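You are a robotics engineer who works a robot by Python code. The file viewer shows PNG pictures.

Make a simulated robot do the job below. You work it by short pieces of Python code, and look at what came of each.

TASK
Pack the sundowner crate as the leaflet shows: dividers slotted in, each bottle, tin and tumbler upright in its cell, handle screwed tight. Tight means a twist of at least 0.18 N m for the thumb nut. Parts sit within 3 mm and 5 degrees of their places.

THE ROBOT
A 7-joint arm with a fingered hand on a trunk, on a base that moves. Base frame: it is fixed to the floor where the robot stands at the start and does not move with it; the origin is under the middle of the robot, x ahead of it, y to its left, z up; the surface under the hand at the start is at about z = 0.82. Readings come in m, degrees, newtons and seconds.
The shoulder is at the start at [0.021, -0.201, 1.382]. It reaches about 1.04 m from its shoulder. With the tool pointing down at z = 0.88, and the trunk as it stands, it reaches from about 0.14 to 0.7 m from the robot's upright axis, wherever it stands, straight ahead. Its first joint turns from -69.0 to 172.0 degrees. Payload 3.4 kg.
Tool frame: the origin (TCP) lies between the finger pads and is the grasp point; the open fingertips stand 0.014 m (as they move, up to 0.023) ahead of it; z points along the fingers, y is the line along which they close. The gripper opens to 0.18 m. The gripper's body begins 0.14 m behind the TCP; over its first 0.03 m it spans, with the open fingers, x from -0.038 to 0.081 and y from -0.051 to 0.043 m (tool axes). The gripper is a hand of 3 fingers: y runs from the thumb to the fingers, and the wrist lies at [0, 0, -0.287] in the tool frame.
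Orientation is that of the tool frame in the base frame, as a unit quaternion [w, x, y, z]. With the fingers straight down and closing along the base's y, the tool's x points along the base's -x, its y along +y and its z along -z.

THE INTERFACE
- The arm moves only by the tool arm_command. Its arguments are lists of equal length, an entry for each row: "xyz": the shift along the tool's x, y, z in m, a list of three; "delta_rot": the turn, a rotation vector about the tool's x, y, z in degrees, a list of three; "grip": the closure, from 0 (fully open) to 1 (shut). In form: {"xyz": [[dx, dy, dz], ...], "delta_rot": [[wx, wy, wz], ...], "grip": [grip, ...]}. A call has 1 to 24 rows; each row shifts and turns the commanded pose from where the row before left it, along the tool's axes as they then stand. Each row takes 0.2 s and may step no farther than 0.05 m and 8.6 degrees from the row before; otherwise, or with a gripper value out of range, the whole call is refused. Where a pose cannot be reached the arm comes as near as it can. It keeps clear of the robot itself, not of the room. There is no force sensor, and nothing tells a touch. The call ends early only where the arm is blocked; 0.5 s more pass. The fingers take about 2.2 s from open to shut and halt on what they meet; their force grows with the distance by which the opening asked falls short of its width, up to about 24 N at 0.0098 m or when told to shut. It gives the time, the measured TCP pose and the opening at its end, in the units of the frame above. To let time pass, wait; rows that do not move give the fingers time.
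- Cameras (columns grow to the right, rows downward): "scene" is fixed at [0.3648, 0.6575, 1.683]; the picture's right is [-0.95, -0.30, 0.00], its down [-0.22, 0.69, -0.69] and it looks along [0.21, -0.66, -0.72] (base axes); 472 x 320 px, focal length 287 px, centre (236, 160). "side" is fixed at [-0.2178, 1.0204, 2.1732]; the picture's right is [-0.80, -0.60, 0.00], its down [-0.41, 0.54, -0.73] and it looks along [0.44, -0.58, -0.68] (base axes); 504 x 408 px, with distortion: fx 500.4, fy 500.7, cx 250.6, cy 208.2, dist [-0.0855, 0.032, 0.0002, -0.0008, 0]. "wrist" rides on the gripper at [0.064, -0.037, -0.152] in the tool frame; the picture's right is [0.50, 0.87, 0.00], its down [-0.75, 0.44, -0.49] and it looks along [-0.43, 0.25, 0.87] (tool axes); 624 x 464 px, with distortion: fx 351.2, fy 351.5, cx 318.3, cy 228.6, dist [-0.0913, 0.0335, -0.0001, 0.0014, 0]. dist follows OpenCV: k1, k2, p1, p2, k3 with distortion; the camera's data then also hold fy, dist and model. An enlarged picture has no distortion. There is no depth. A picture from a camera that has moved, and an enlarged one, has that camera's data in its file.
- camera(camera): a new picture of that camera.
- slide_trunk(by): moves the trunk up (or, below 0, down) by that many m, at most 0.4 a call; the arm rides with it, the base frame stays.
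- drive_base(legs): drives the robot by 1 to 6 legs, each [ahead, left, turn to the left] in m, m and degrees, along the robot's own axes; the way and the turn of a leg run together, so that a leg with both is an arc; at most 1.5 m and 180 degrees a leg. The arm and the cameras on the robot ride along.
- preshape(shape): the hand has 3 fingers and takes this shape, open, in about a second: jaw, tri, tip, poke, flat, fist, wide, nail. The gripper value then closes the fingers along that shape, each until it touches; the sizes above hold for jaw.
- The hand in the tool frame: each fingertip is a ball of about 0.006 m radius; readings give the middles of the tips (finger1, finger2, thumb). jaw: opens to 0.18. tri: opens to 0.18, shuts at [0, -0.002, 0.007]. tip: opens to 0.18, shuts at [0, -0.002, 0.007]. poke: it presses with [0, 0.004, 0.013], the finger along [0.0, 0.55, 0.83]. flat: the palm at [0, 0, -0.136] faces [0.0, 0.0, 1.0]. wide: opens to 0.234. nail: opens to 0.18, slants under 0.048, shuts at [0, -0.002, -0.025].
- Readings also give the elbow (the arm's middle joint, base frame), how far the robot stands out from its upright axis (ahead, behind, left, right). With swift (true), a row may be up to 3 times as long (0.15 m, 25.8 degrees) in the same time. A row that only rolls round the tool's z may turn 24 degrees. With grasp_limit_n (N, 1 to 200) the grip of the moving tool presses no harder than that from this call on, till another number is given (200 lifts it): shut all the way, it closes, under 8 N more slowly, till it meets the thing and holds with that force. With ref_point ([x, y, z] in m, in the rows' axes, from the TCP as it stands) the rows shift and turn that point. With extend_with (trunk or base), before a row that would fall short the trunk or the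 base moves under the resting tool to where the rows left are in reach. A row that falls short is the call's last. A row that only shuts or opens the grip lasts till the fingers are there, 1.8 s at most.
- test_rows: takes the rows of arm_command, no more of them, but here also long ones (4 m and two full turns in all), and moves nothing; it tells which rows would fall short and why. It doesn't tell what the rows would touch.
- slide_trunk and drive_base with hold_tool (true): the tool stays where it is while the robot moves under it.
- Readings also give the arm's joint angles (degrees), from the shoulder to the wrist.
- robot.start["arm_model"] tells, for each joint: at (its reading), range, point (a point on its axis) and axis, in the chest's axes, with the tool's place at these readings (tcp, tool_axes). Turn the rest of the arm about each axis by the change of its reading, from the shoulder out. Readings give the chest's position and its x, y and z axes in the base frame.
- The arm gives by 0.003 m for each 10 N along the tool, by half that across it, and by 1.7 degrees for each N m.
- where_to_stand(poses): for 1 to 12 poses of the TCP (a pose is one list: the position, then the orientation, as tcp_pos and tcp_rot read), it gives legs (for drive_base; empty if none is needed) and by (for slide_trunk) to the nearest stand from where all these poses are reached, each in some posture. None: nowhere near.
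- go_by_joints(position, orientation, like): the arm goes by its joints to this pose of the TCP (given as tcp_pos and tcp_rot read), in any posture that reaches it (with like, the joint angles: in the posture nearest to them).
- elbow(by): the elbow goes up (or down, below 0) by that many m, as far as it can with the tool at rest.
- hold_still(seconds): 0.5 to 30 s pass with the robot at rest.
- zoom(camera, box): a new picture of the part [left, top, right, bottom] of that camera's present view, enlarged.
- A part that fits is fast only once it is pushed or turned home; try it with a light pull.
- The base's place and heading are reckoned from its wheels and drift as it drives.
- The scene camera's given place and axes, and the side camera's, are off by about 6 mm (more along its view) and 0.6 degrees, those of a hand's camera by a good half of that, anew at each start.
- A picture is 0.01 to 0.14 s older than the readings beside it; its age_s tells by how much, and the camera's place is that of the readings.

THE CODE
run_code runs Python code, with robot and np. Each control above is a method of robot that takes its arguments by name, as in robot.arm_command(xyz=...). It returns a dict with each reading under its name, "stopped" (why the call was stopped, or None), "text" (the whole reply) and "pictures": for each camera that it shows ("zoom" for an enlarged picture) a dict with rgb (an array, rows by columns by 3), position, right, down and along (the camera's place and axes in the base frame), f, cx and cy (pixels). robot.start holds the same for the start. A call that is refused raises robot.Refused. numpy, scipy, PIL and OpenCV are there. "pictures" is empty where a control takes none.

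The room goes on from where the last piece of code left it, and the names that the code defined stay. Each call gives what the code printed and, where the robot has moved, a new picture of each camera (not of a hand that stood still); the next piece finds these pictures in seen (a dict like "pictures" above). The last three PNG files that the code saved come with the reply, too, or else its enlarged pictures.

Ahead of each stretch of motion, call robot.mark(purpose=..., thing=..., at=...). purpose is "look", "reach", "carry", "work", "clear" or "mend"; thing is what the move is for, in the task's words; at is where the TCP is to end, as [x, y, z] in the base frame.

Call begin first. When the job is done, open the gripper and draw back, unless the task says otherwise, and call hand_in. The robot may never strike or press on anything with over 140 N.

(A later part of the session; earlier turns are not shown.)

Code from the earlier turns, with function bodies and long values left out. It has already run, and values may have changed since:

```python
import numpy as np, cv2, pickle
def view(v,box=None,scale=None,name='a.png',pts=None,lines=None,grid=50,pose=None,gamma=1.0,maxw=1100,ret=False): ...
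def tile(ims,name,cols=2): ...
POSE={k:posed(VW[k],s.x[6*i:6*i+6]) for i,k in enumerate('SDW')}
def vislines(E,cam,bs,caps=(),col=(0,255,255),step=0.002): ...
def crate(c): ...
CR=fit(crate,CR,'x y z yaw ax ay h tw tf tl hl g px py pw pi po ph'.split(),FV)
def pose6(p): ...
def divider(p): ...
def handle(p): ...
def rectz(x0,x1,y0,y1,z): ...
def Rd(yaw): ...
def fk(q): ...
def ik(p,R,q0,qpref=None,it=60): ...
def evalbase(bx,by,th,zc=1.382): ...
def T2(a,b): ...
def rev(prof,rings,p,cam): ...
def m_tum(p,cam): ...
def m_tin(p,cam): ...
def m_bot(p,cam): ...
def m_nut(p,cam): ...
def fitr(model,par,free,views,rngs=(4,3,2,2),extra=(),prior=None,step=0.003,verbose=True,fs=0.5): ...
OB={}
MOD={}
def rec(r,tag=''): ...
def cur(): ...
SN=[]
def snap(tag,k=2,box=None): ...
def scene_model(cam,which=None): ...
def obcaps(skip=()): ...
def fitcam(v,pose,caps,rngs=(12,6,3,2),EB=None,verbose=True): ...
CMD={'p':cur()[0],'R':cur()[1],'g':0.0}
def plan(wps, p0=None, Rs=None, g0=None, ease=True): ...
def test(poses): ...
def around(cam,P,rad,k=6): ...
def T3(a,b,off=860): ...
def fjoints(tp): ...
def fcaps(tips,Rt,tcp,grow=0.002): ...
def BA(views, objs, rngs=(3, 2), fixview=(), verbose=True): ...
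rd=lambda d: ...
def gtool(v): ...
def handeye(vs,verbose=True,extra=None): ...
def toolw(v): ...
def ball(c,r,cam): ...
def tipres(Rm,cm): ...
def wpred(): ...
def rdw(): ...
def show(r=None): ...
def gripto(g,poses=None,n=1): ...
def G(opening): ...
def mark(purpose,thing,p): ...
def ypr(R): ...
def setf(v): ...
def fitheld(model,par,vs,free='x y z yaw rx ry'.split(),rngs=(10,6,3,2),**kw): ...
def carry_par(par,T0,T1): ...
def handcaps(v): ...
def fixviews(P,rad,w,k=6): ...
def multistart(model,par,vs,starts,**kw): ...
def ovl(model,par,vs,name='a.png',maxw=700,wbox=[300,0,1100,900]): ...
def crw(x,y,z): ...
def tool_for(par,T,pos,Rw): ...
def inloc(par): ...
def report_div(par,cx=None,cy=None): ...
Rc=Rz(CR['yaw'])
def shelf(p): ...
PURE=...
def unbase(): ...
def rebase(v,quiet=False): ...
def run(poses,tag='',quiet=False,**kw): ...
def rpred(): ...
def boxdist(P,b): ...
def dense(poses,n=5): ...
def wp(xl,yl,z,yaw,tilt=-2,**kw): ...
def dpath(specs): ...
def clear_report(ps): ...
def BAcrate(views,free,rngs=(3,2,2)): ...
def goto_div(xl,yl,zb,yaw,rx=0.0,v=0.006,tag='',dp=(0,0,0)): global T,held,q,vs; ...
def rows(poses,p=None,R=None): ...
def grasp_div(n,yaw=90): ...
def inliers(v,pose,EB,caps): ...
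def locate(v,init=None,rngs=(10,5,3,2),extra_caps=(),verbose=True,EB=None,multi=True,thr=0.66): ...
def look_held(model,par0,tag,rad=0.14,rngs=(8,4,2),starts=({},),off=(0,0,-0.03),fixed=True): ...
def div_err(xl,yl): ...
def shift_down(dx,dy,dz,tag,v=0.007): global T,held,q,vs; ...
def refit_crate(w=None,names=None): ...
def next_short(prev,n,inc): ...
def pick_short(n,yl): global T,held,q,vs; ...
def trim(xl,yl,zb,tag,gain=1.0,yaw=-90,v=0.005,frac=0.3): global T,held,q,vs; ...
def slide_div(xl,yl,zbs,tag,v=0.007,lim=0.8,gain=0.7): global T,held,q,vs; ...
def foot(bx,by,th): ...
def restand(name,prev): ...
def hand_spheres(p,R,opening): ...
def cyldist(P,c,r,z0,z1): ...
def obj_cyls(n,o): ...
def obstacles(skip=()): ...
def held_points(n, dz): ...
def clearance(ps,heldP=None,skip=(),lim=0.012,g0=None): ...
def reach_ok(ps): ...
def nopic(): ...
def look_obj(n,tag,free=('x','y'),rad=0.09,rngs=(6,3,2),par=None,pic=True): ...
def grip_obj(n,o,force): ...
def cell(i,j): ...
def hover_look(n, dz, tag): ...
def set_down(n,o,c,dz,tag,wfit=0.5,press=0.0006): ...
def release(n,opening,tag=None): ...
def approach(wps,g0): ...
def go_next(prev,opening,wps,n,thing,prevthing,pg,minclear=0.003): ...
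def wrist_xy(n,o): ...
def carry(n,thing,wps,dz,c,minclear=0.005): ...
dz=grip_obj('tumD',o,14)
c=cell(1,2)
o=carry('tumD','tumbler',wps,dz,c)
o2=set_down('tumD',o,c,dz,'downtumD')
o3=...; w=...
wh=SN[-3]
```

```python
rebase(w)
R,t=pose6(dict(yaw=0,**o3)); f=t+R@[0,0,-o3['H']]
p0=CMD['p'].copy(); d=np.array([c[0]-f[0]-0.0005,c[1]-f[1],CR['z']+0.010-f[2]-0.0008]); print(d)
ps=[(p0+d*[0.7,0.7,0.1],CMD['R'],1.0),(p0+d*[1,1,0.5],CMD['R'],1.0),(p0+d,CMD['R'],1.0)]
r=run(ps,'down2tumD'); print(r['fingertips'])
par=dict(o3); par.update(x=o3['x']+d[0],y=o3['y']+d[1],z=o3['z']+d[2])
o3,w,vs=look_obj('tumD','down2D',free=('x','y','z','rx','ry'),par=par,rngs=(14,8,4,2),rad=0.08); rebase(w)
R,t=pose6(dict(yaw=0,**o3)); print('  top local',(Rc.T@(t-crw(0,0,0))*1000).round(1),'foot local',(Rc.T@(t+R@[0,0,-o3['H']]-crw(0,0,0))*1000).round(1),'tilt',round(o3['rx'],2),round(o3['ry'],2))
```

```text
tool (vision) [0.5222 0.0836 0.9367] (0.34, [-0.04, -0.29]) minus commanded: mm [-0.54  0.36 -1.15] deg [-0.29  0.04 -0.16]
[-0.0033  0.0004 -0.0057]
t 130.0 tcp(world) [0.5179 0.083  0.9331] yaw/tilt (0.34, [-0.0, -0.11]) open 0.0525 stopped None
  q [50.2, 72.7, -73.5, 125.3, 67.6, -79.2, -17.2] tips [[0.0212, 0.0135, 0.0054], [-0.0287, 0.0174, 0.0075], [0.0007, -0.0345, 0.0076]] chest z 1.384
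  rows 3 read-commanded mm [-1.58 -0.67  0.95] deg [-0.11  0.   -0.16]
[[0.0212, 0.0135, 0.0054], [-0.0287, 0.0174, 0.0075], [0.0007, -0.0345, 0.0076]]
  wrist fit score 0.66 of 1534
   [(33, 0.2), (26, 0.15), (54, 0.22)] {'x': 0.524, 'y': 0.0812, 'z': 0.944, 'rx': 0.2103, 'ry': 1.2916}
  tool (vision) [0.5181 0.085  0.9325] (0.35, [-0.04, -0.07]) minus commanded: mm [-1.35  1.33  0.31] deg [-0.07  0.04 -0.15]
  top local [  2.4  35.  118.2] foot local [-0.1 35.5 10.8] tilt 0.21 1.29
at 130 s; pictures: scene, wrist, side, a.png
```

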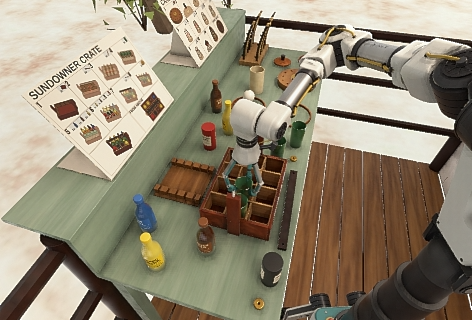

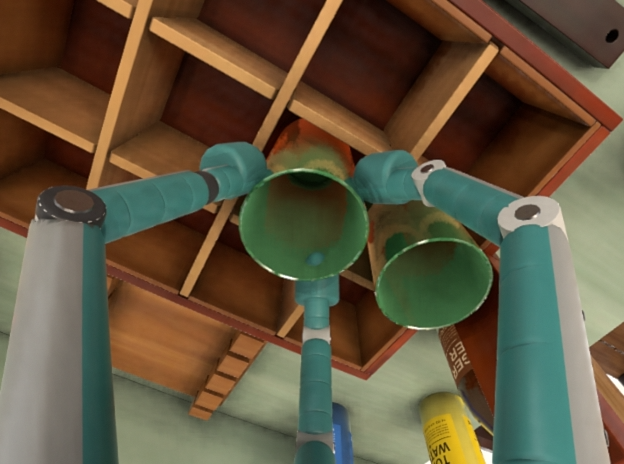

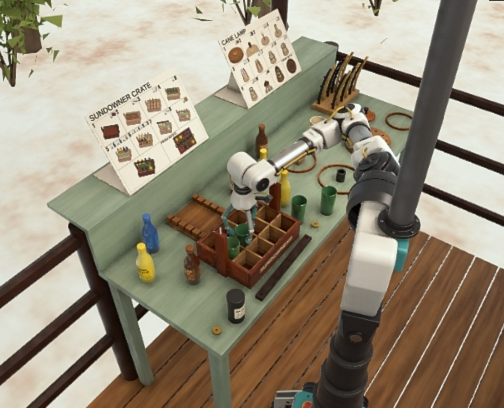

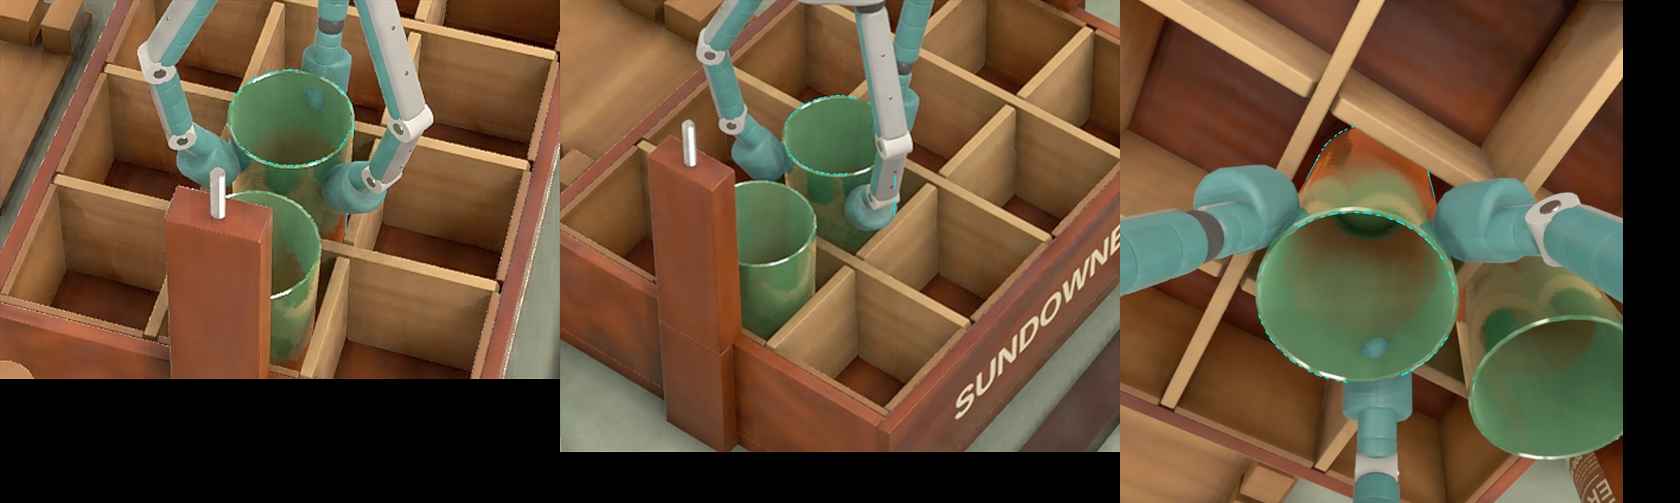

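```python
OB['tumD']={**o3,'x':o3['x']-0.0024,'y':o3['y']+0.0005,'z':0.9433,'rx':0.0,'ry':0.0,'held':False}
n='tumB'; pg=np.array([OB[n]['x'],OB[n]['y'],0.927]); p0=PURE['p'].copy()
wps=[dict(p=[p0[0],p0[1],1.00],b=0.03,v=0.035),dict(p=[0.435,-0.05,1.02],R=Rd(-45),g=G(0.076),b=0.05),dict(p=[pg[0],pg[1],1.0],R=Rd(-60),b=0.03),dict(p=pg,v=0.03)]
sv=dict(CMD); unbase(); CMD['g']=G(0.070); ps=plan(wps); res=clearance(ps); ok=reach_ok(ps); CMD.update(sv); print(len(ps),res,ok)
```

```text
  rows 14 clearance mm (row): {'hand-post-1': (5.0, 9), 'hand-tumB': (8.8, 13), 'hand-tumD': (3.8, 0)}
14 {'hand-post-1': (np.float64(5.0), 9), 'hand-tumB': (np.float64(8.8), 13), 'hand-tumD': (np.float64(3.8), 0)} True
at 130 s; pictures: scene, wrist, side
```

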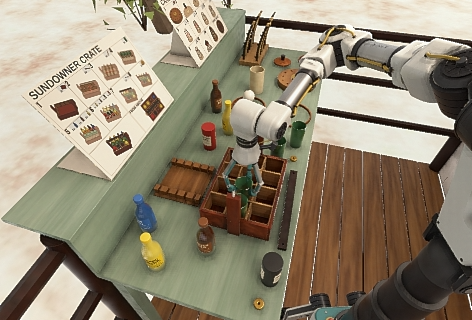

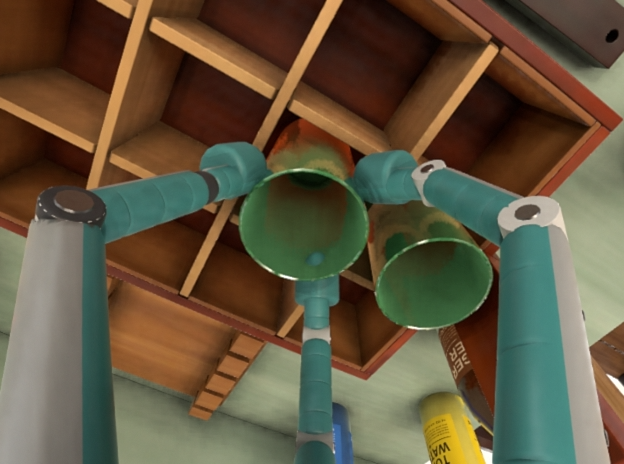

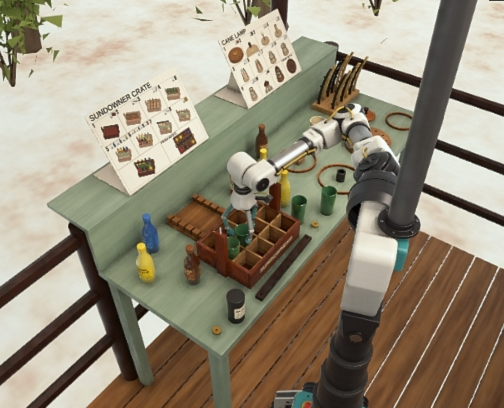

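```python
wps=[dict(p=[p0[0],p0[1],1.00],b=0.03,v=0.035),dict(p=[0.42,-0.06,1.02],R=Rd(-45),g=G(0.076),b=0.05),dict(p=[pg[0]-0.003,pg[1]-0.002,0.99],R=Rd(-60),b=0.03),dict(p=pg,v=0.03)]
o=go_next('tumD',0.072,wps,'tumB','tumbler','tumbler',pg)
```

```text
rows 13 clearance mm (row): {'hand-tumB': (8.4, 11), 'hand-tumD': (4.8, 0)}
t 134.5 tcp(world) [ 0.4538 -0.1721  0.925 ] yaw/tilt (-60.21, [-0.1, 0.07]) open 0.0754 stopped None
  q [46.8, 104.1, -83.9, 123.2, 76.9, -54.7, 14.1] tips [[0.0383, 0.022, 0.006], [-0.0377, 0.0222, 0.0063], [-0.0002, -0.0442, 0.0073]] chest z 1.3801
  rows 13 read-commanded mm [-2.98 -1.21 -1.99] deg [ 0.07  0.1  -0.21]
  wrist fit score 0.62 of 445
   [(74, 0.87), (71, 0.32), (75, 0.91)] {'x': 0.4562, 'y': -0.1703}
  tool (vision) [ 0.4568 -0.1704  0.9265] (-60.09, [-0.21, 0.0]) minus commanded: mm [-0.05  0.5  -0.49] deg [ 0.    0.21 -0.09]
  off centre mm [ 0.6 -0.  -0.5]
at 134 s; pictures: scene, wrist, side, a.png
```

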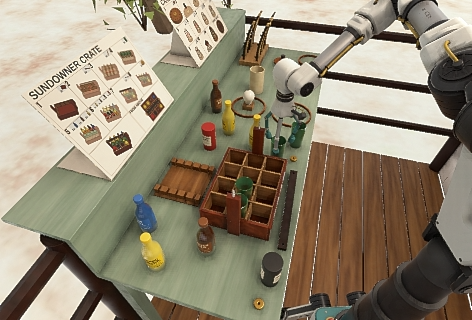

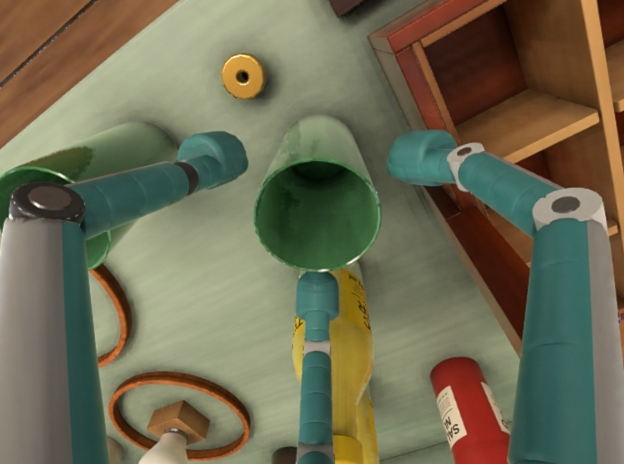

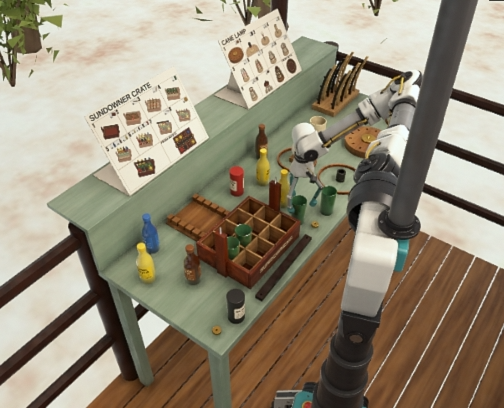

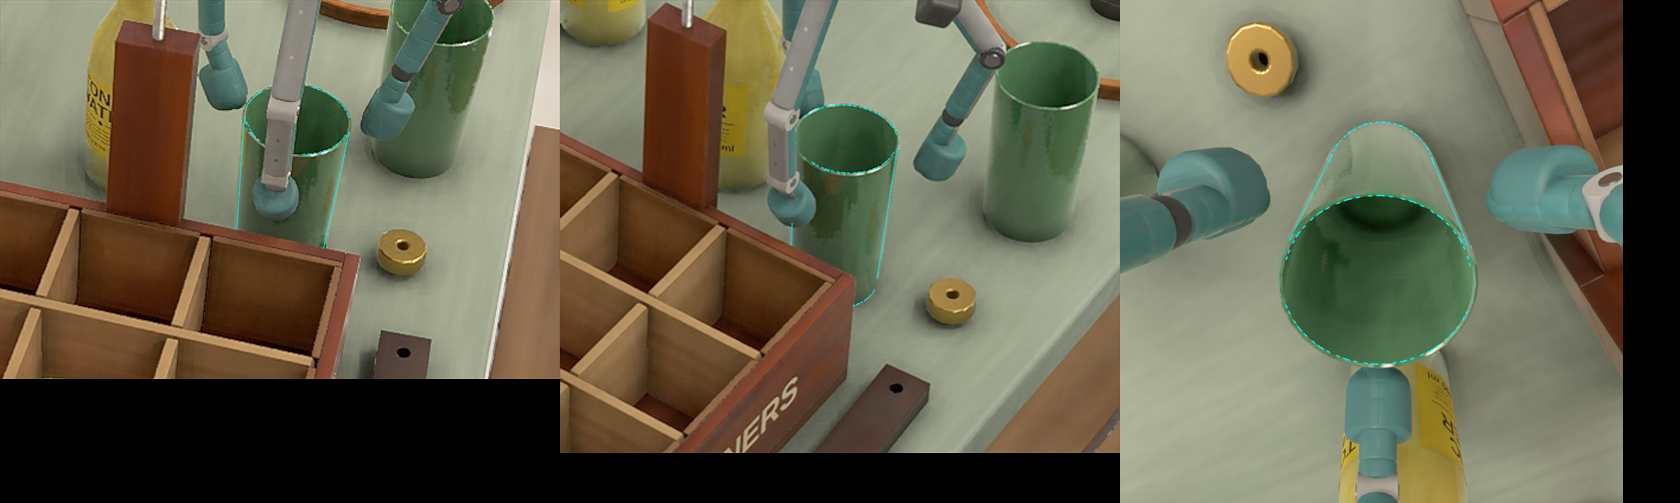

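```python
def set_down(n,o,c,dz,tag,wfit=0.5,press=0.0006):
    R,t=pose6(dict(yaw=0,**o)); f1=t+R@[0,0,-o['H']]; f2=CMD['p']+CMD['R']@[0,0,o['H']-dz]
    f=wfit*f1+(1-wfit)*f2; p0=CMD['p'].copy(); d=np.array([c[0]-f[0],c[1]-f[1],CR['z']+0.010-f[2]-press])
    ps=plan([dict(p=p0+d*[1,1,0]+[0,0,-0.005],v=0.008,b=0.002),dict(p=p0+d*[1,1,0]+[0,0,-0.026],v=0.010,b=0.002),dict(p=p0+d+[0,0,0.008],v=0.018,b=0.003),dict(p=p0+d,v=0.006)])
    r=run(ps,tag,quiet=True); print('  tips',r['fingertips'])
    o2=dict(o); o2.update(x=c[0],y=c[1],z=CR['z']+0.010+o['H'],rx=0.0,ry=0.0)
    return low_look(n,o2,tag,c)
def low_look(n,o2,tag,c):
    o2,w,vs=look_obj(n,tag,free=('x','y','z','rx','ry'),par=o2,rngs=(14,8,4,2),rad=0.08 if o2['H']<0.12 else 0.1); rebase(w)
    R,t=pose6(dict(yaw=0,**o2)); L=lambda p:(Rc.T@(p-crw(0,0,0))*1000).round(1)
    print('  top local',L(t),'foot local',L(t+R@[0,0,-o2['H']]),'tilt',round(o2['rx'],2),round(o2['ry'],2),'tool local',L(CMD['p']),'cell',L(c))
    return o2
o=wrist_xy('tumB',o); mark('reach','tumbler',[o['x'],o['y'],0.927]); dz=grip_obj('tumB',o,16); print(dz)
c=cell(1,0); zh=0.917+0.1075-dz; p0=PURE['p'].copy()
wps=[dict(p=[p0[0]-0.006,p0[1],zh+0.01],v=0.035,b=0.02),dict(p=[0.44,-0.10,zh+0.015],b=0.03),dict(p=[0.47,-0.045,zh+0.012],b=0.03),dict(p=[c[0],c[1],zh],v=0.03)]
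o=carry('tumB','tumbler',wps,dz,c)
```

```text
wrist-only off centre mm [0.8 0.3]
t 136.3 tcp(world) [ 0.4538 -0.1709  0.9256] yaw/tilt (-60.21, [-0.1, 0.07]) open 0.0522 stopped None
  q [46.7, 104.2, -84.0, 123.3, 76.8, -54.5, 14.2] tips [[0.0267, 0.0165, 0.0074], [-0.0287, 0.0178, 0.0077], [0.0005, -0.0304, 0.0059]] chest z 1.38
  rows 2 read-commanded mm [-2.38  0.15 -1.39] deg [ 0.07  0.1  -0.21]
  tip radii [0.0314 0.0338 0.0304]
0.006832267406679637
  rows 9 clearance mm (row): {'part-post-1': (8.6, 8)}
t 138.6 tcp(world) [ 0.5212 -0.0618  1.0166] yaw/tilt (-60.21, [-0.08, 0.32]) open 0.0525 stopped None
  q [52.3, 93.4, -66.8, 125.7, 82.9, -77.0, 23.7] tips [[0.0255, 0.0156, 0.0072], [-0.0287, 0.0178, 0.0077], [0.0005, -0.0304, 0.0059]] chest z 1.3821
  rows 9 read-commanded mm [-2.05  0.03 -1.12] deg [ 0.32  0.08 -0.21]
  wrist fit score 0.77 of 1314
   [(89, 0.76), (72, 0.64), (59, 0.16)] {'x': 0.5227, 'y': -0.061, 'z': 1.0267, 'rx': 0.6907, 'ry': 0.8898}
  tool (vision) [ 0.5226 -0.062   1.0165] (-60.11, [-0.13, 0.34]) minus commanded: mm [-0.73 -0.07 -1.15] deg [ 0.34  0.13 -0.11]
  top local [  -0.3 -107.1  201. ] foot local [  -1.9 -105.8   93.5] tilt 0.69 0.89
at 139 s; pictures: scene, wrist, side, a.png
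```

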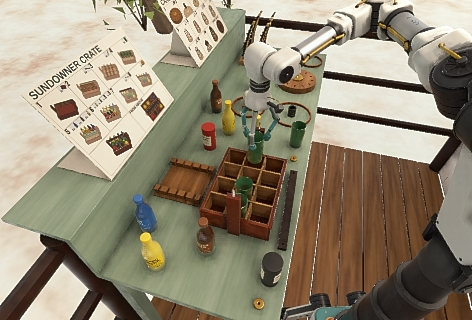

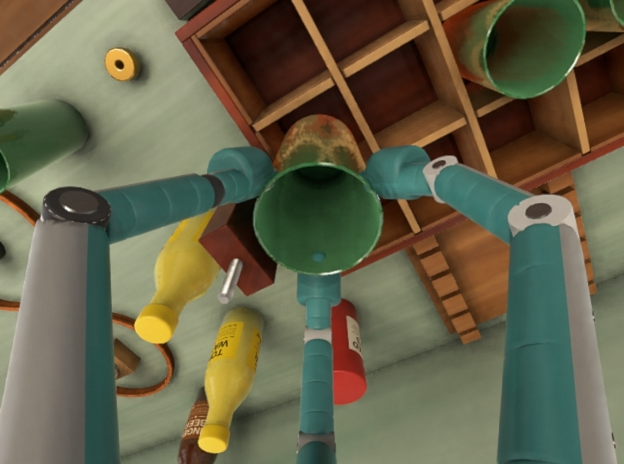

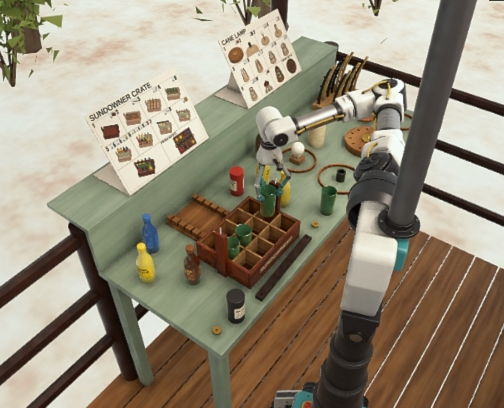

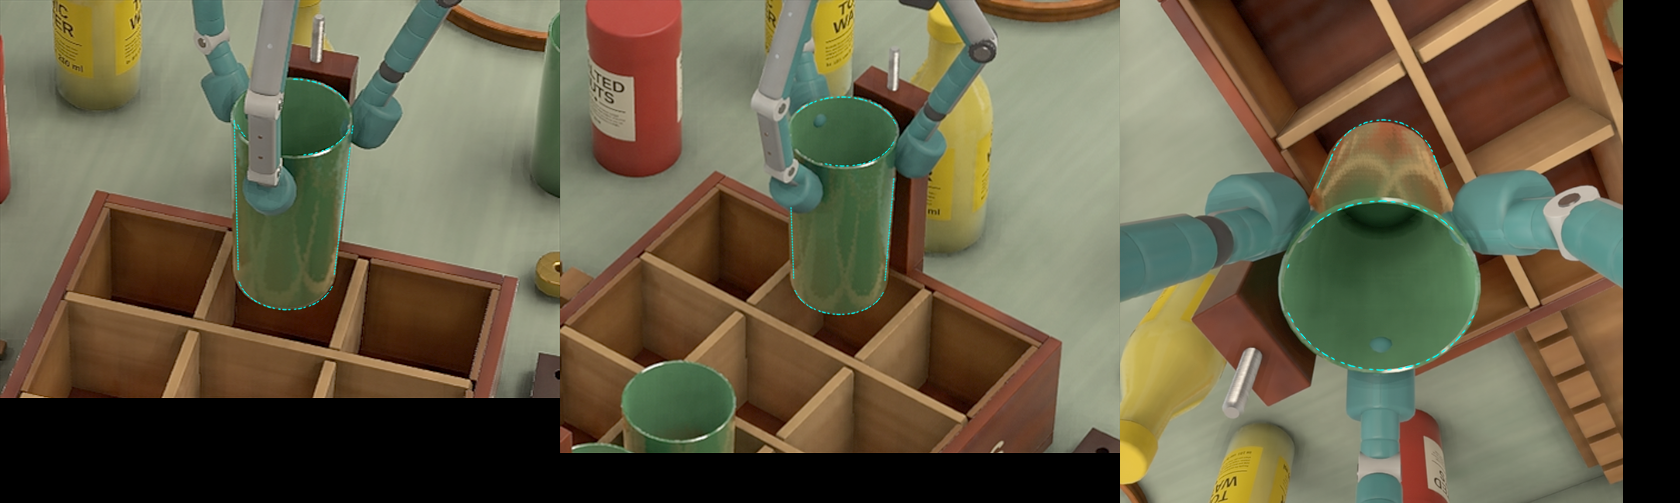

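```python
dz=o['z']-CMD['p'][2]; print(dz)
o2=set_down('tumB',o,c,dz,'downtumB',wfit=0.7)
```

```text
0.010208933424411981
  tips [[0.026, 0.0162, 0.0059], [-0.0287, 0.0178, 0.0077], [0.0005, -0.0304, 0.0059]]
  wrist fit score 0.67 of 1121
   [(54, 0.88), (35, 0.61), (62, 0.25)] {'x': 0.525, 'y': -0.0614, 'z': 0.9447, 'rx': 0.7896, 'ry': 1.4051}
  tool (vision) [ 0.5251 -0.0617  0.9339] (-60.1, [0.17, 0.26]) minus commanded: mm [-0.05  1.82  0.32] deg [ 0.27 -0.17 -0.1 ]
  top local [   2.  -107.5  119. ] foot local [  -0.6 -106.    11.5] tilt 0.79 1.41 tool local [   2.1 -107.8  108.2] cell [   0.3 -108.     0. ]
at 141 s; pictures: scene, wrist, side, a.png
```

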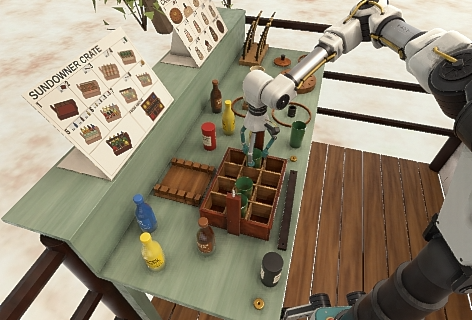

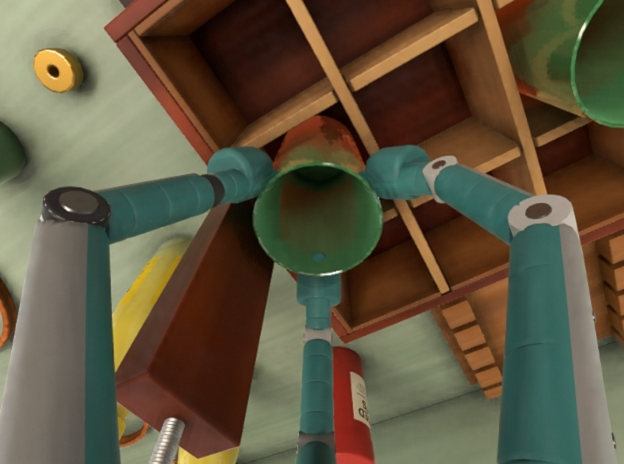

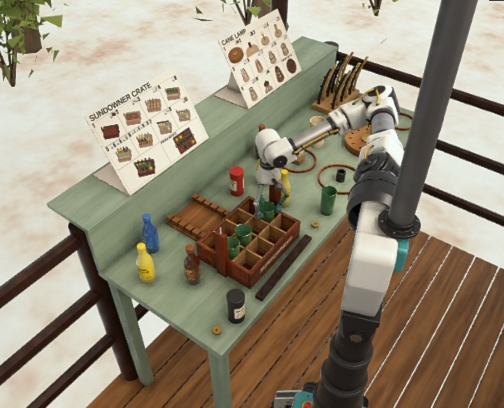

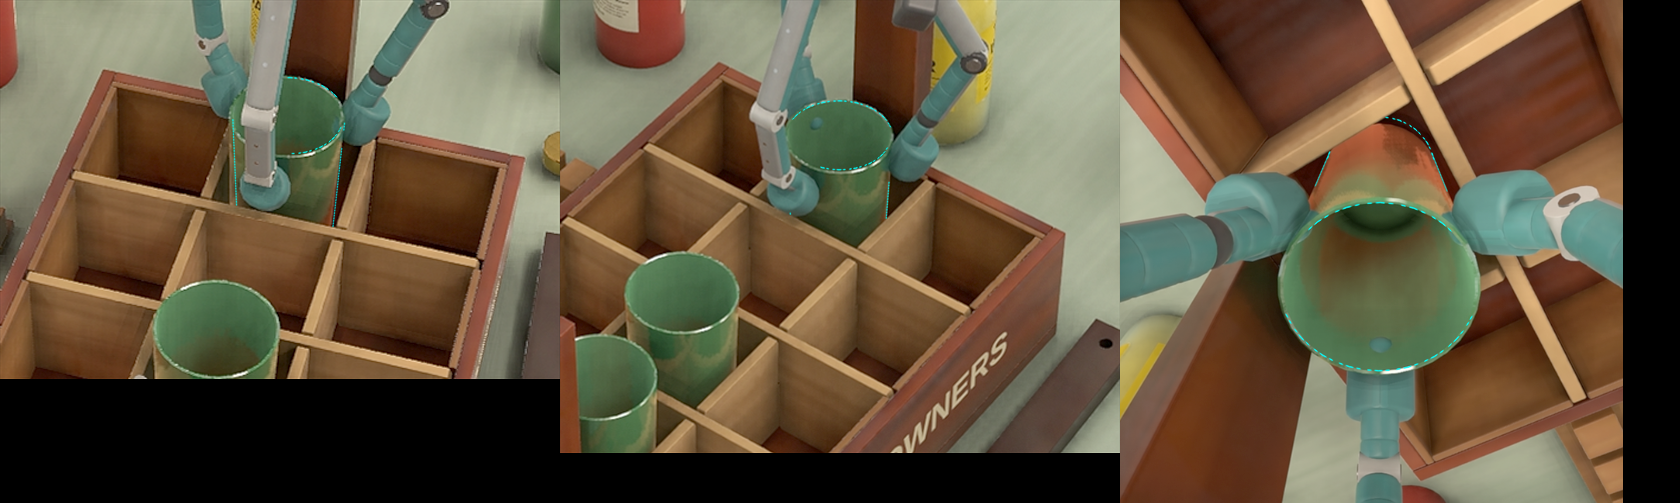

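```python
def settled(n,o2):
    R,t=pose6(dict(yaw=0,**o2)); f=t+R@[0,0,-o2['H']]; f=0.7*f+0.3*t
    OB[n]={**o2,'x':f[0],'y':f[1],'z':CR['z']+0.010+o2['H'],'rx':0.0,'ry':0.0,'held':False}
settled('tumB',o2)
n='tumA'; pg=np.array([OB[n]['x'],OB[n]['y'],0.927]); p0=PURE['p'].copy()
wps=[dict(p=[p0[0],p0[1]+0.003,1.03],b=0.03,v=0.04),dict(p=[0.49,-0.075,1.075],b=0.04),dict(p=[0.43,-0.19,1.06],R=Rd(-40),g=G(0.076),b=0.05),dict(p=[pg[0],pg[1],0.99],R=Rd(-30),b=0.03),dict(p=pg,v=0.03)]
o=go_next('tumB',0.070,wps,'tumA','tumbler','tumbler',pg)
```

```text
rows 12 clearance mm (row): {'hand-post-1': (4.4, 4), 'hand-tumA': (8.8, 11), 'hand-tumB': (2.8, 0)}
t 145.3 tcp(world) [ 0.3945 -0.2845  0.9253] yaw/tilt (-30.12, [0.14, 0.09]) open 0.0753 stopped None
  q [53.7, 114.5, -96.6, 117.7, 83.6, -47.8, -35.0] tips [[0.0378, 0.0223, 0.0069], [-0.0387, 0.0219, 0.007], [0.0005, -0.0445, 0.0072]] chest z 1.3792
  rows 12 read-commanded mm [-0.81 -0.43 -1.71] deg [ 0.09 -0.14 -0.12]
  wrist fit score 0.85 of 170
   [(87, 0.4), (99, 0.35), (79, 0.78)] {'x': 0.3951, 'y': -0.2836}
  tool (vision) [ 0.3972 -0.2848  0.9251] (-30.01, [-0.16, 0.23]) minus commanded: mm [ 1.81 -0.67 -1.9 ] deg [ 0.23  0.16 -0.01]
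  off centre mm [ 2.  -1.2 -1.9]
at 145 s; pictures: scene, wrist, side, a.png
```

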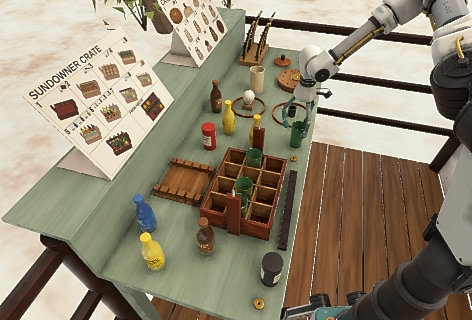

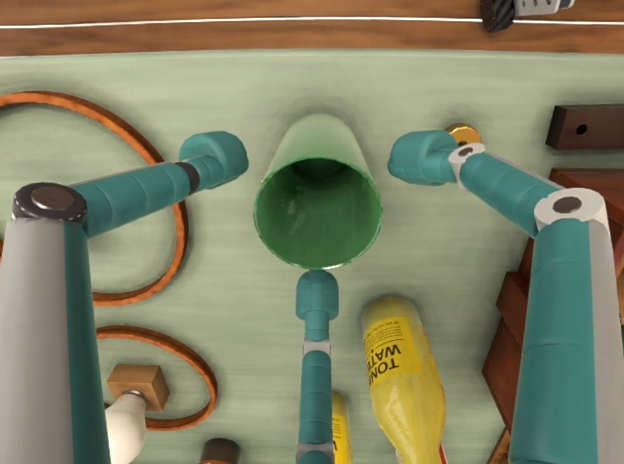

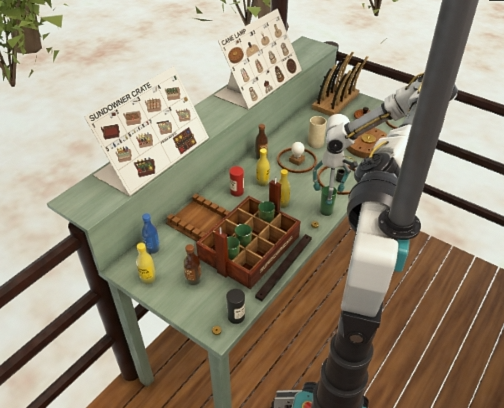

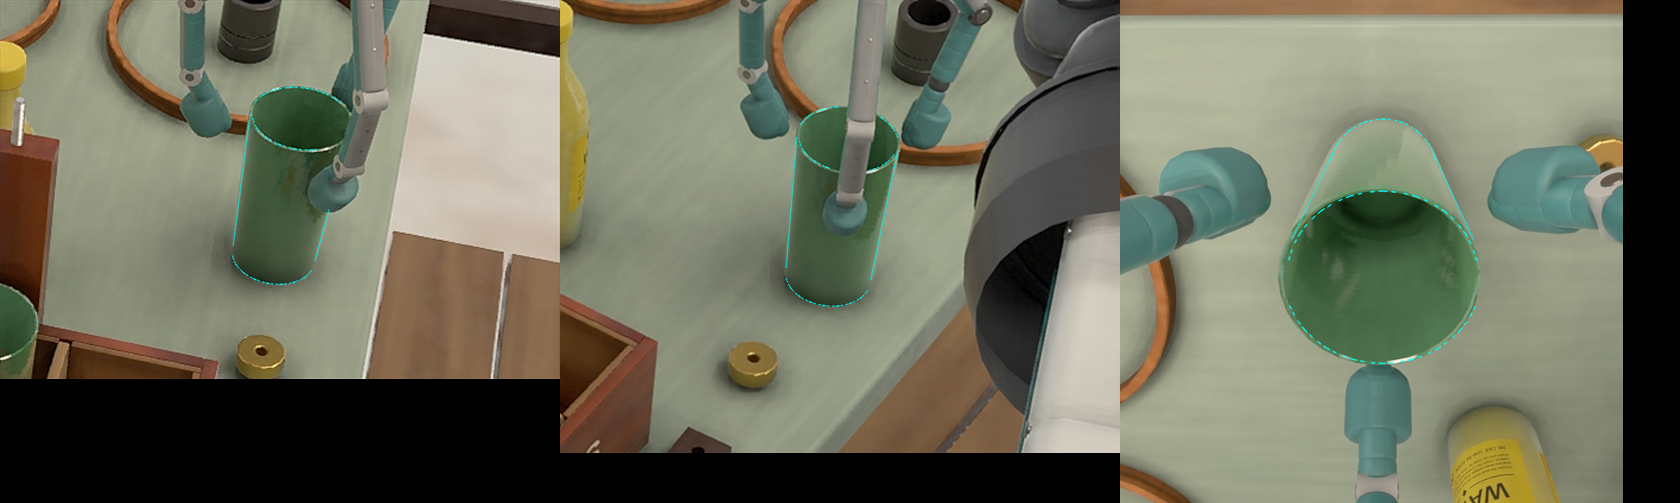

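```python
o=wrist_xy('tumA',o); mark('reach','tumbler',[o['x'],o['y'],0.926]); dz=grip_obj('tumA',o,14); print(dz)
c=cell(1,1); zh=0.917+0.1075-dz; p0=PURE['p'].copy()
wps=[dict(p=[p0[0],p0[1]+0.005,0.99],v=0.035,b=0.04),dict(p=[0.425,-0.10,zh+0.035],b=0.05),dict(p=[0.46,-0.005,zh+0.035],b=0.04),dict(p=[c[0],c[1],zh+0.02],v=0.035,b=0.015),dict(p=[c[0],c[1],zh],v=0.02)]
o=carry('tumA','tumbler',wps,dz,c)
```

```text
wrist-only off centre mm [ 2.2 -1.2]
t 146.9 tcp(world) [ 0.3927 -0.2825  0.9249] yaw/tilt (-30.12, [0.14, 0.09]) open 0.053 stopped None
  q [53.6, 114.7, -96.8, 118.1, 83.3, -47.6, -34.7] tips [[0.0268, 0.0171, 0.0066], [-0.0271, 0.0155, 0.0066], [-0.0003, -0.032, 0.0064]] chest z 1.3792
  rows 2 read-commanded mm [-0.55  0.41 -2.11] deg [ 0.09 -0.14 -0.12]
  tip radii [0.0318 0.0312 0.032 ]
0.00824273770022943
  rows 12 clearance mm (row): {}
t 150.6 tcp(world) [0.5212 0.008  1.0137] yaw/tilt (-30.12, [0.14, 0.09]) open 0.0527 stopped None
  q [54.1, 85.4, -66.5, 128.9, 79.6, -82.1, 3.8] tips [[0.0268, 0.0162, 0.0083], [-0.0271, 0.0155, 0.0066], [-0.0002, -0.0321, 0.0074]] chest z 1.3805
  rows 12 read-commanded mm [-1.37 -2.18 -2.63] deg [ 0.09 -0.14 -0.12]
  wrist fit score 0.80 of 1381
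   [(83, 0.44), (88, 0.7), (61, 0.44)] {'x': 0.522, 'y': 0.0096, 'z': 1.0218, 'rx': 0.4691, 'ry': -0.3919}
  tool (vision) [0.5225 0.0091 1.0136] (-30.1, [-0.01, 0.13]) minus commanded: mm [-0.07 -0.99 -2.69] deg [ 0.13  0.01 -0.1 ]
  top local [ -0.3 -36.5 196.1] foot local [  0.4 -35.6  88.6] tilt 0.47 -0.39
at 151 s; pictures: scene, wrist, side, a.png
```

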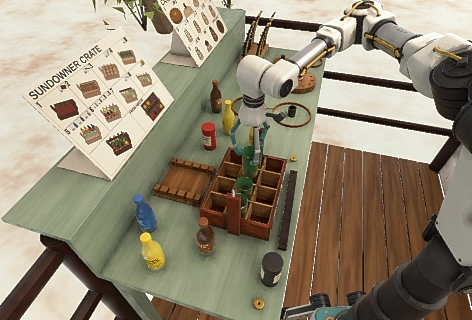

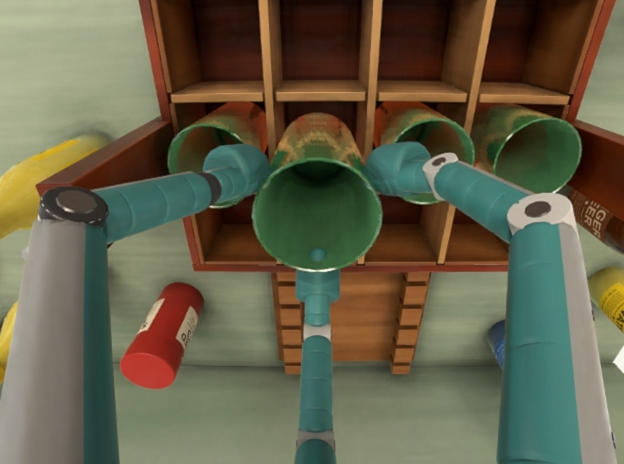

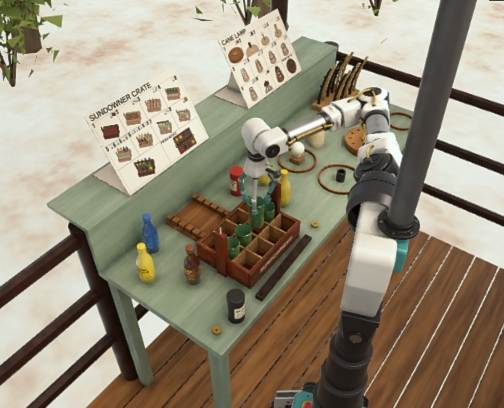

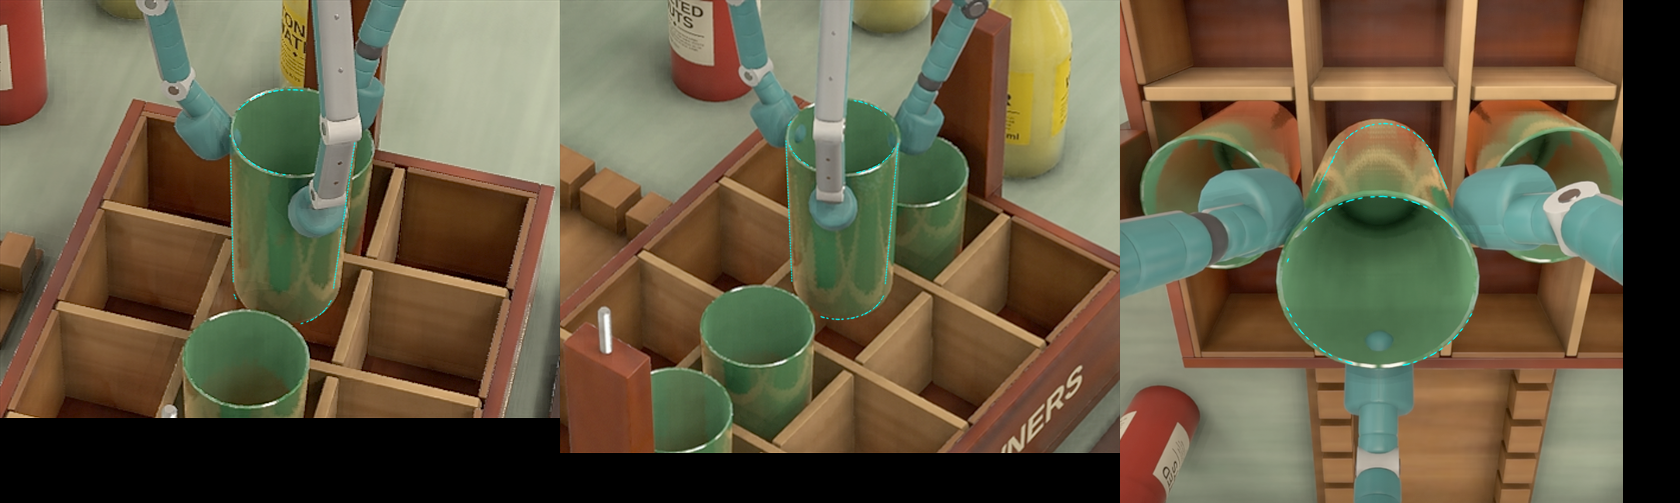

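```python
for k in('tumA','tumB'): OB[k].update(r=0.0293,rb=0.0263)
o=hover_look('tumA',dz,'hovertumA2'); dz=o['z']-CMD['p'][2]; print(dz)
R,t=pose6(dict(yaw=0,**o)); f=t+R@[0,0,-o['H']]
if np.linalg.norm(f[:2]-c[:2])<0.004: o2=set_down('tumA',o,c,dz,'downtumA',wfit=0.7)
```

```text
wrist fit score 0.80 of 1401
   [(84, 0.41), (93, 0.46), (70, 0.41)] {'x': 0.5221, 'y': 0.0089, 'z': 1.0222, 'rx': -0.3655, 'ry': 0.3745}
  tool (vision) [0.5225 0.0091 1.0136] (-30.1, [-0.01, 0.13]) minus commanded: mm [-0.07 -0.99 -2.69] deg [ 0.13  0.01 -0.1 ]
  top local [ -0.2 -37.2 196.5] foot local [ -0.9 -37.9  89. ] tilt -0.37 0.37
0.008592428027184962
  tips [[0.0268, 0.0162, 0.0083], [-0.0264, 0.0148, 0.0073], [-0.0002, -0.0321, 0.0074]]
  wrist fit score 0.71 of 1348
   [(41, 0.25), (41, 0.31), (58, 0.17)] {'x': 0.5225, 'y': 0.0113, 'z': 0.9437, 'rx': 0.1351, 'ry': 0.9916}
  tool (vision) [0.5228 0.0122 0.9351] (-30.1, [-0.08, 0.15]) minus commanded: mm [-0.66  0.53 -1.7 ] deg [ 0.16  0.08 -0.1 ]
  top local [  0.2 -34.8 118. ] foot local [ -1.7 -34.5  10.5] tilt 0.14 0.99 tool local [  0.5 -33.9 109.3] cell [  0.3 -36.    0. ]
at 153 s; pictures: scene, wrist, side, a.png
```

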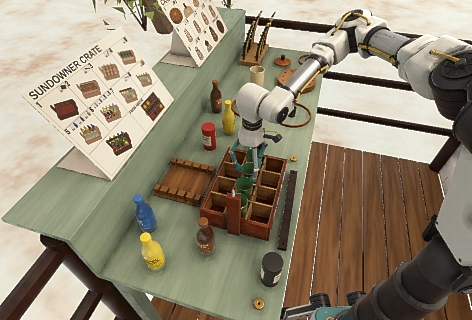

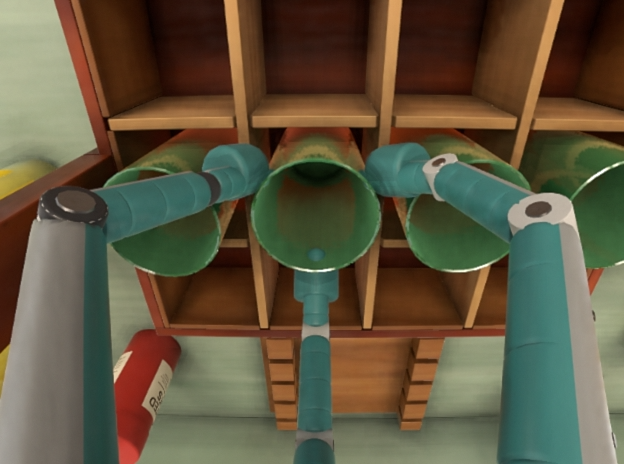

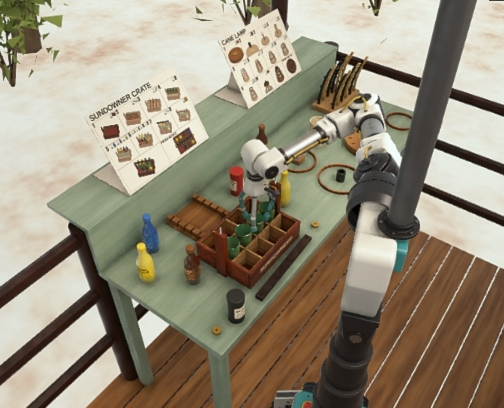

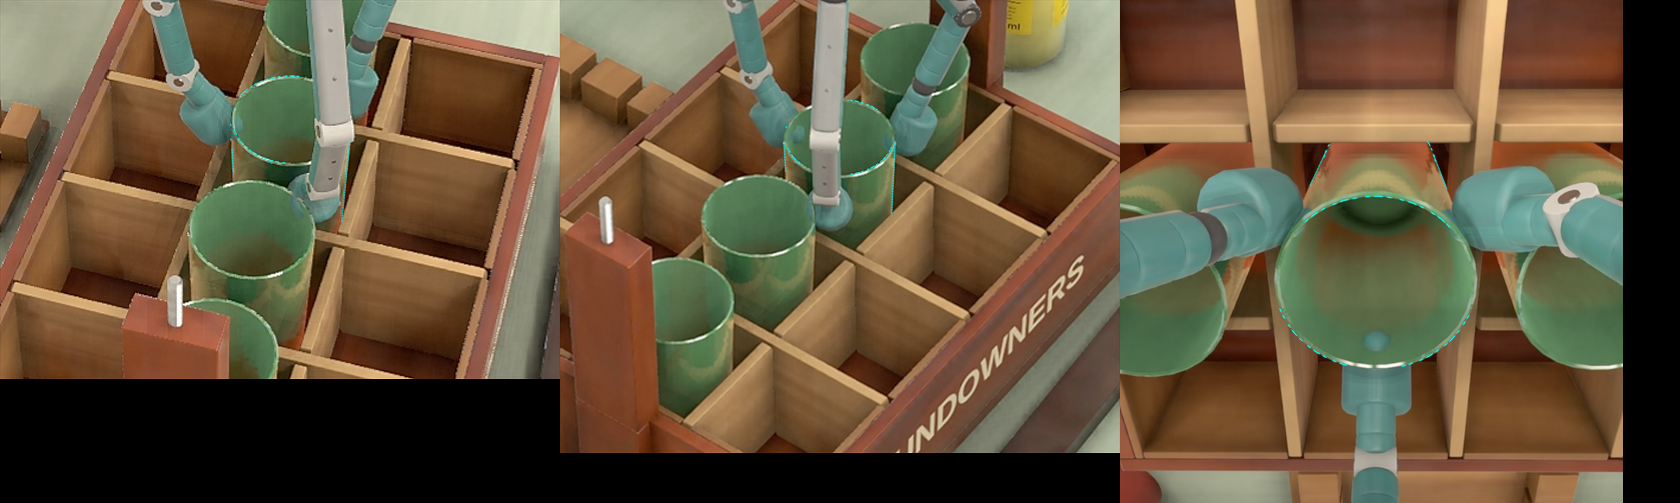

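```python
for k in ('yelA','yelC','brB','blue','brA','yelB','red','black'): print(k,{a:(round(b,4) if isinstance(b,float) else b) for a,b in OB[k].items()})
ims=[]
for k in ('yelA','yelC','brB','blue'):
    P=np.array([OB[k]['x'],OB[k]['y'],0.91]); v=around('side',P,0.1,6); v['pose']=POSE['D']
    ims.append(view(v,ret=True,grid=0,pose=v['pose'],lines=vislines(MOD[k](OB[k],v['pose'][1]),v['pose'][1],[],[],step=0.001),maxw=480))
tile(ims,'a.png',4)
for k,y in (('yelA',-30),('yelC',-30),('brB',-30),('blue',-30),('blue',-90),('blue',30)):
    sv=dict(CMD); unbase()
    ps=[(PURE['p']+[0,0,0.12],PURE['R'],0.6),(np.array([OB[k]['x'],OB[k]['y'],1.06]),Rd(y),0.6),(np.array([OB[k]['x'],OB[k]['y'],0.975]),Rd(y),0.6)]
    print(k,y,robot.test_rows(**rows(ps))['text'][:300]); CMD.update(sv)
```

```text
yelA {'r': 0.0136, 'rb': 0.027, 'H': 0.1637, 'hc': 0.0142, 'x': 0.6963, 'y': -0.275, 'z': 0.991, 'name': 'yelA'}
yelC {'r': 0.0138, 'rb': 0.0272, 'H': 0.1636, 'hc': 0.0134, 'x': 0.7122, 'y': 0.3711, 'z': 0.9907, 'name': 'yelC'}
brB {'r': 0.0135, 'rb': 0.027, 'H': 0.1649, 'hc': 0.0145, 'x': 0.5837, 'y': 0.2812, 'z': 0.9911, 'name': 'brB'}
blue {'r': 0.0135, 'rb': 0.0272, 'H': 0.1636, 'hc': 0.0137, 'x': 0.7974, 'y': 0.2646, 'z': 0.991, 'name': 'blue'}
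brA {'r': 0.0133, 'rb': 0.027, 'H': 0.1644, 'hc': 0.0137, 'x': 0.8035, 'y': -0.4122, 'z': 0.9905, 'name': 'brA'}
yelB {'r': 0.0135, 'rb': 0.027, 'H': 0.1645, 'hc': 0.0146, 'x': 0.5575, 'y': -0.2164, 'z': 0.9913, 'name': 'yelB'}
red {'r': 0.0281, 'rb': 0.0273, 'H': 0.1122, 'hc': 0.0231, 'x': 0.7445, 'y': -0.1637, 'z': 0.9371, 'name': 'red'}
black {'r': 0.0282, 'rb': 0.0273, 'H': 0.1124, 'hc': 0.0216, 'x': 0.3745, 'y': 0.3116, 'z': 0.9374, 'name': 'black'}
yelA -30 every row is in reach
fingertips at the last pose, as now bent (base frame): [[0.683, -0.245, 0.963], [0.729, -0.273, 0.963], [0.683, -0.3, 0.963]]
yelC -30 every row is in reach
fingertips at the last pose, as now bent (base frame): [[0.695, 0.401, 0.964], [0.741, 0.373, 0.964], [0.695, 0.346, 0.964]]
brB -30 every row is in reach
fingertips at the last pose, as now bent (base frame): [[0.567, 0.31, 0.963], [0.614, 0.283, 0.963], [0.567, 0.255, 0.963]]
blue -30 every row is in reach
fingertips at the last pose, as now bent (base frame): [[0.781, 0.295, 0.964], [0.827, 0.267, 0.964], [0.781, 0.24, 0.964]]
blue -90 every row is in reach
fingertips at the last pose, as now bent (base frame): [[0.812, 0.295, 0.964], [0.812, 0.241, 0.964], [0.764, 0.267, 0.964]]
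blue 30 every row is in reach
fingertips at the last pose, as now bent (base frame): [[0.765, 0.268, 0.964], [0.812, 0.294, 0.964], [0.813, 0.24, 0.964]]
at 153 s; pictures: scene, wrist, side, a.png
```

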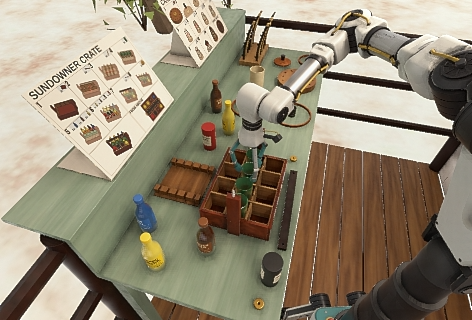

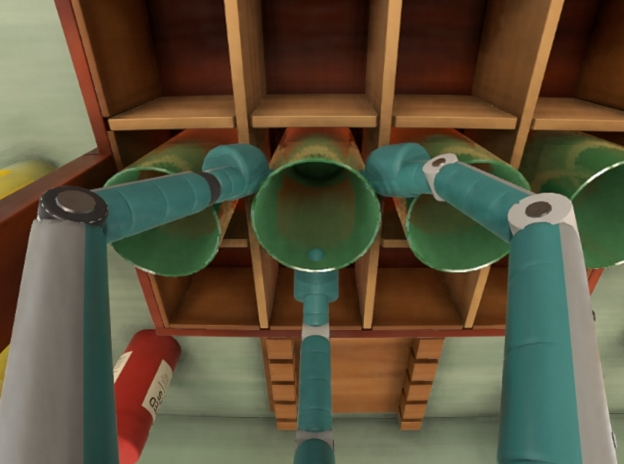

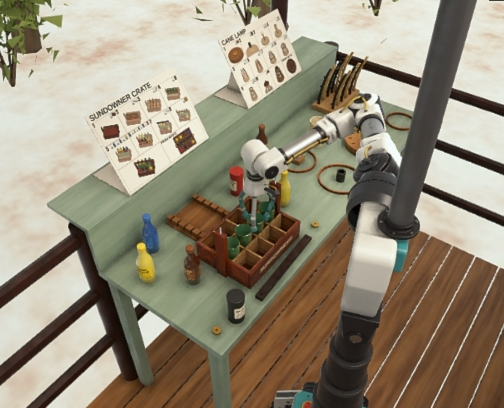

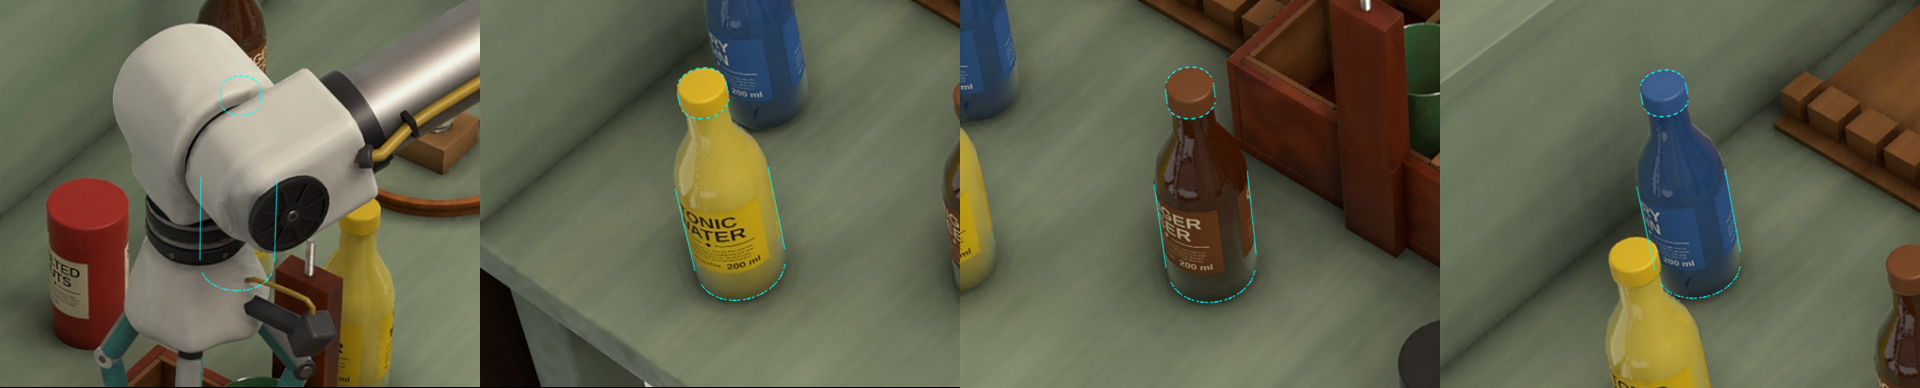

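```python
settled('tumA',o2)
n='yelA'; pg=np.array([OB[n]['x'],OB[n]['y'],0.976]); p0=PURE['p'].copy()
wps=[dict(p=[p0[0],p0[1],1.0],b=0.03,v=0.035),dict(p=[0.63,-0.07,1.055],g=G(0.056),b=0.05),dict(p=[pg[0],pg[1],1.04],g=G(0.052),b=0.03),dict(p=pg,v=0.025)]
o=go_next('tumA',0.067,wps,n,'yellow bottle','tumbler',pg,minclear=0.002)
```

```text
rows 13 clearance mm (row): {'hand-tumA': (3.0, 0), 'hand-tumB': (5.0, 0), 'hand-tumD': (2.6, 0)}
t 157.7 tcp(world) [ 0.6937 -0.2764  0.9753] yaw/tilt (-30.12, [0.06, 0.23]) open 0.0511 stopped None
  q [58.7, 73.7, -65.1, 62.5, 84.7, -81.0, -52.6] tips [[0.0283, 0.0165, 0.0074], [-0.0283, 0.0163, 0.008], [0.0004, -0.0323, 0.0081]] chest z 1.3807
  rows 13 read-commanded mm [-2.61 -1.4  -0.63] deg [ 0.23 -0.06 -0.12]
  wrist fit score 0.94 of 59
   [(80, 0.41), (77, 0.4), (80, 0.56)] {'x': 0.6967, 'y': -0.276}
  tool (vision) [ 0.6965 -0.2754  0.9753] (-30.05, [-0.0, 0.59]) minus commanded: mm [ 0.19 -0.36 -0.65] deg [ 0.59  0.   -0.05]
  off centre mm [-0.2  0.6 -0.7]
at 158 s; pictures: scene, wrist, side, a.png
```

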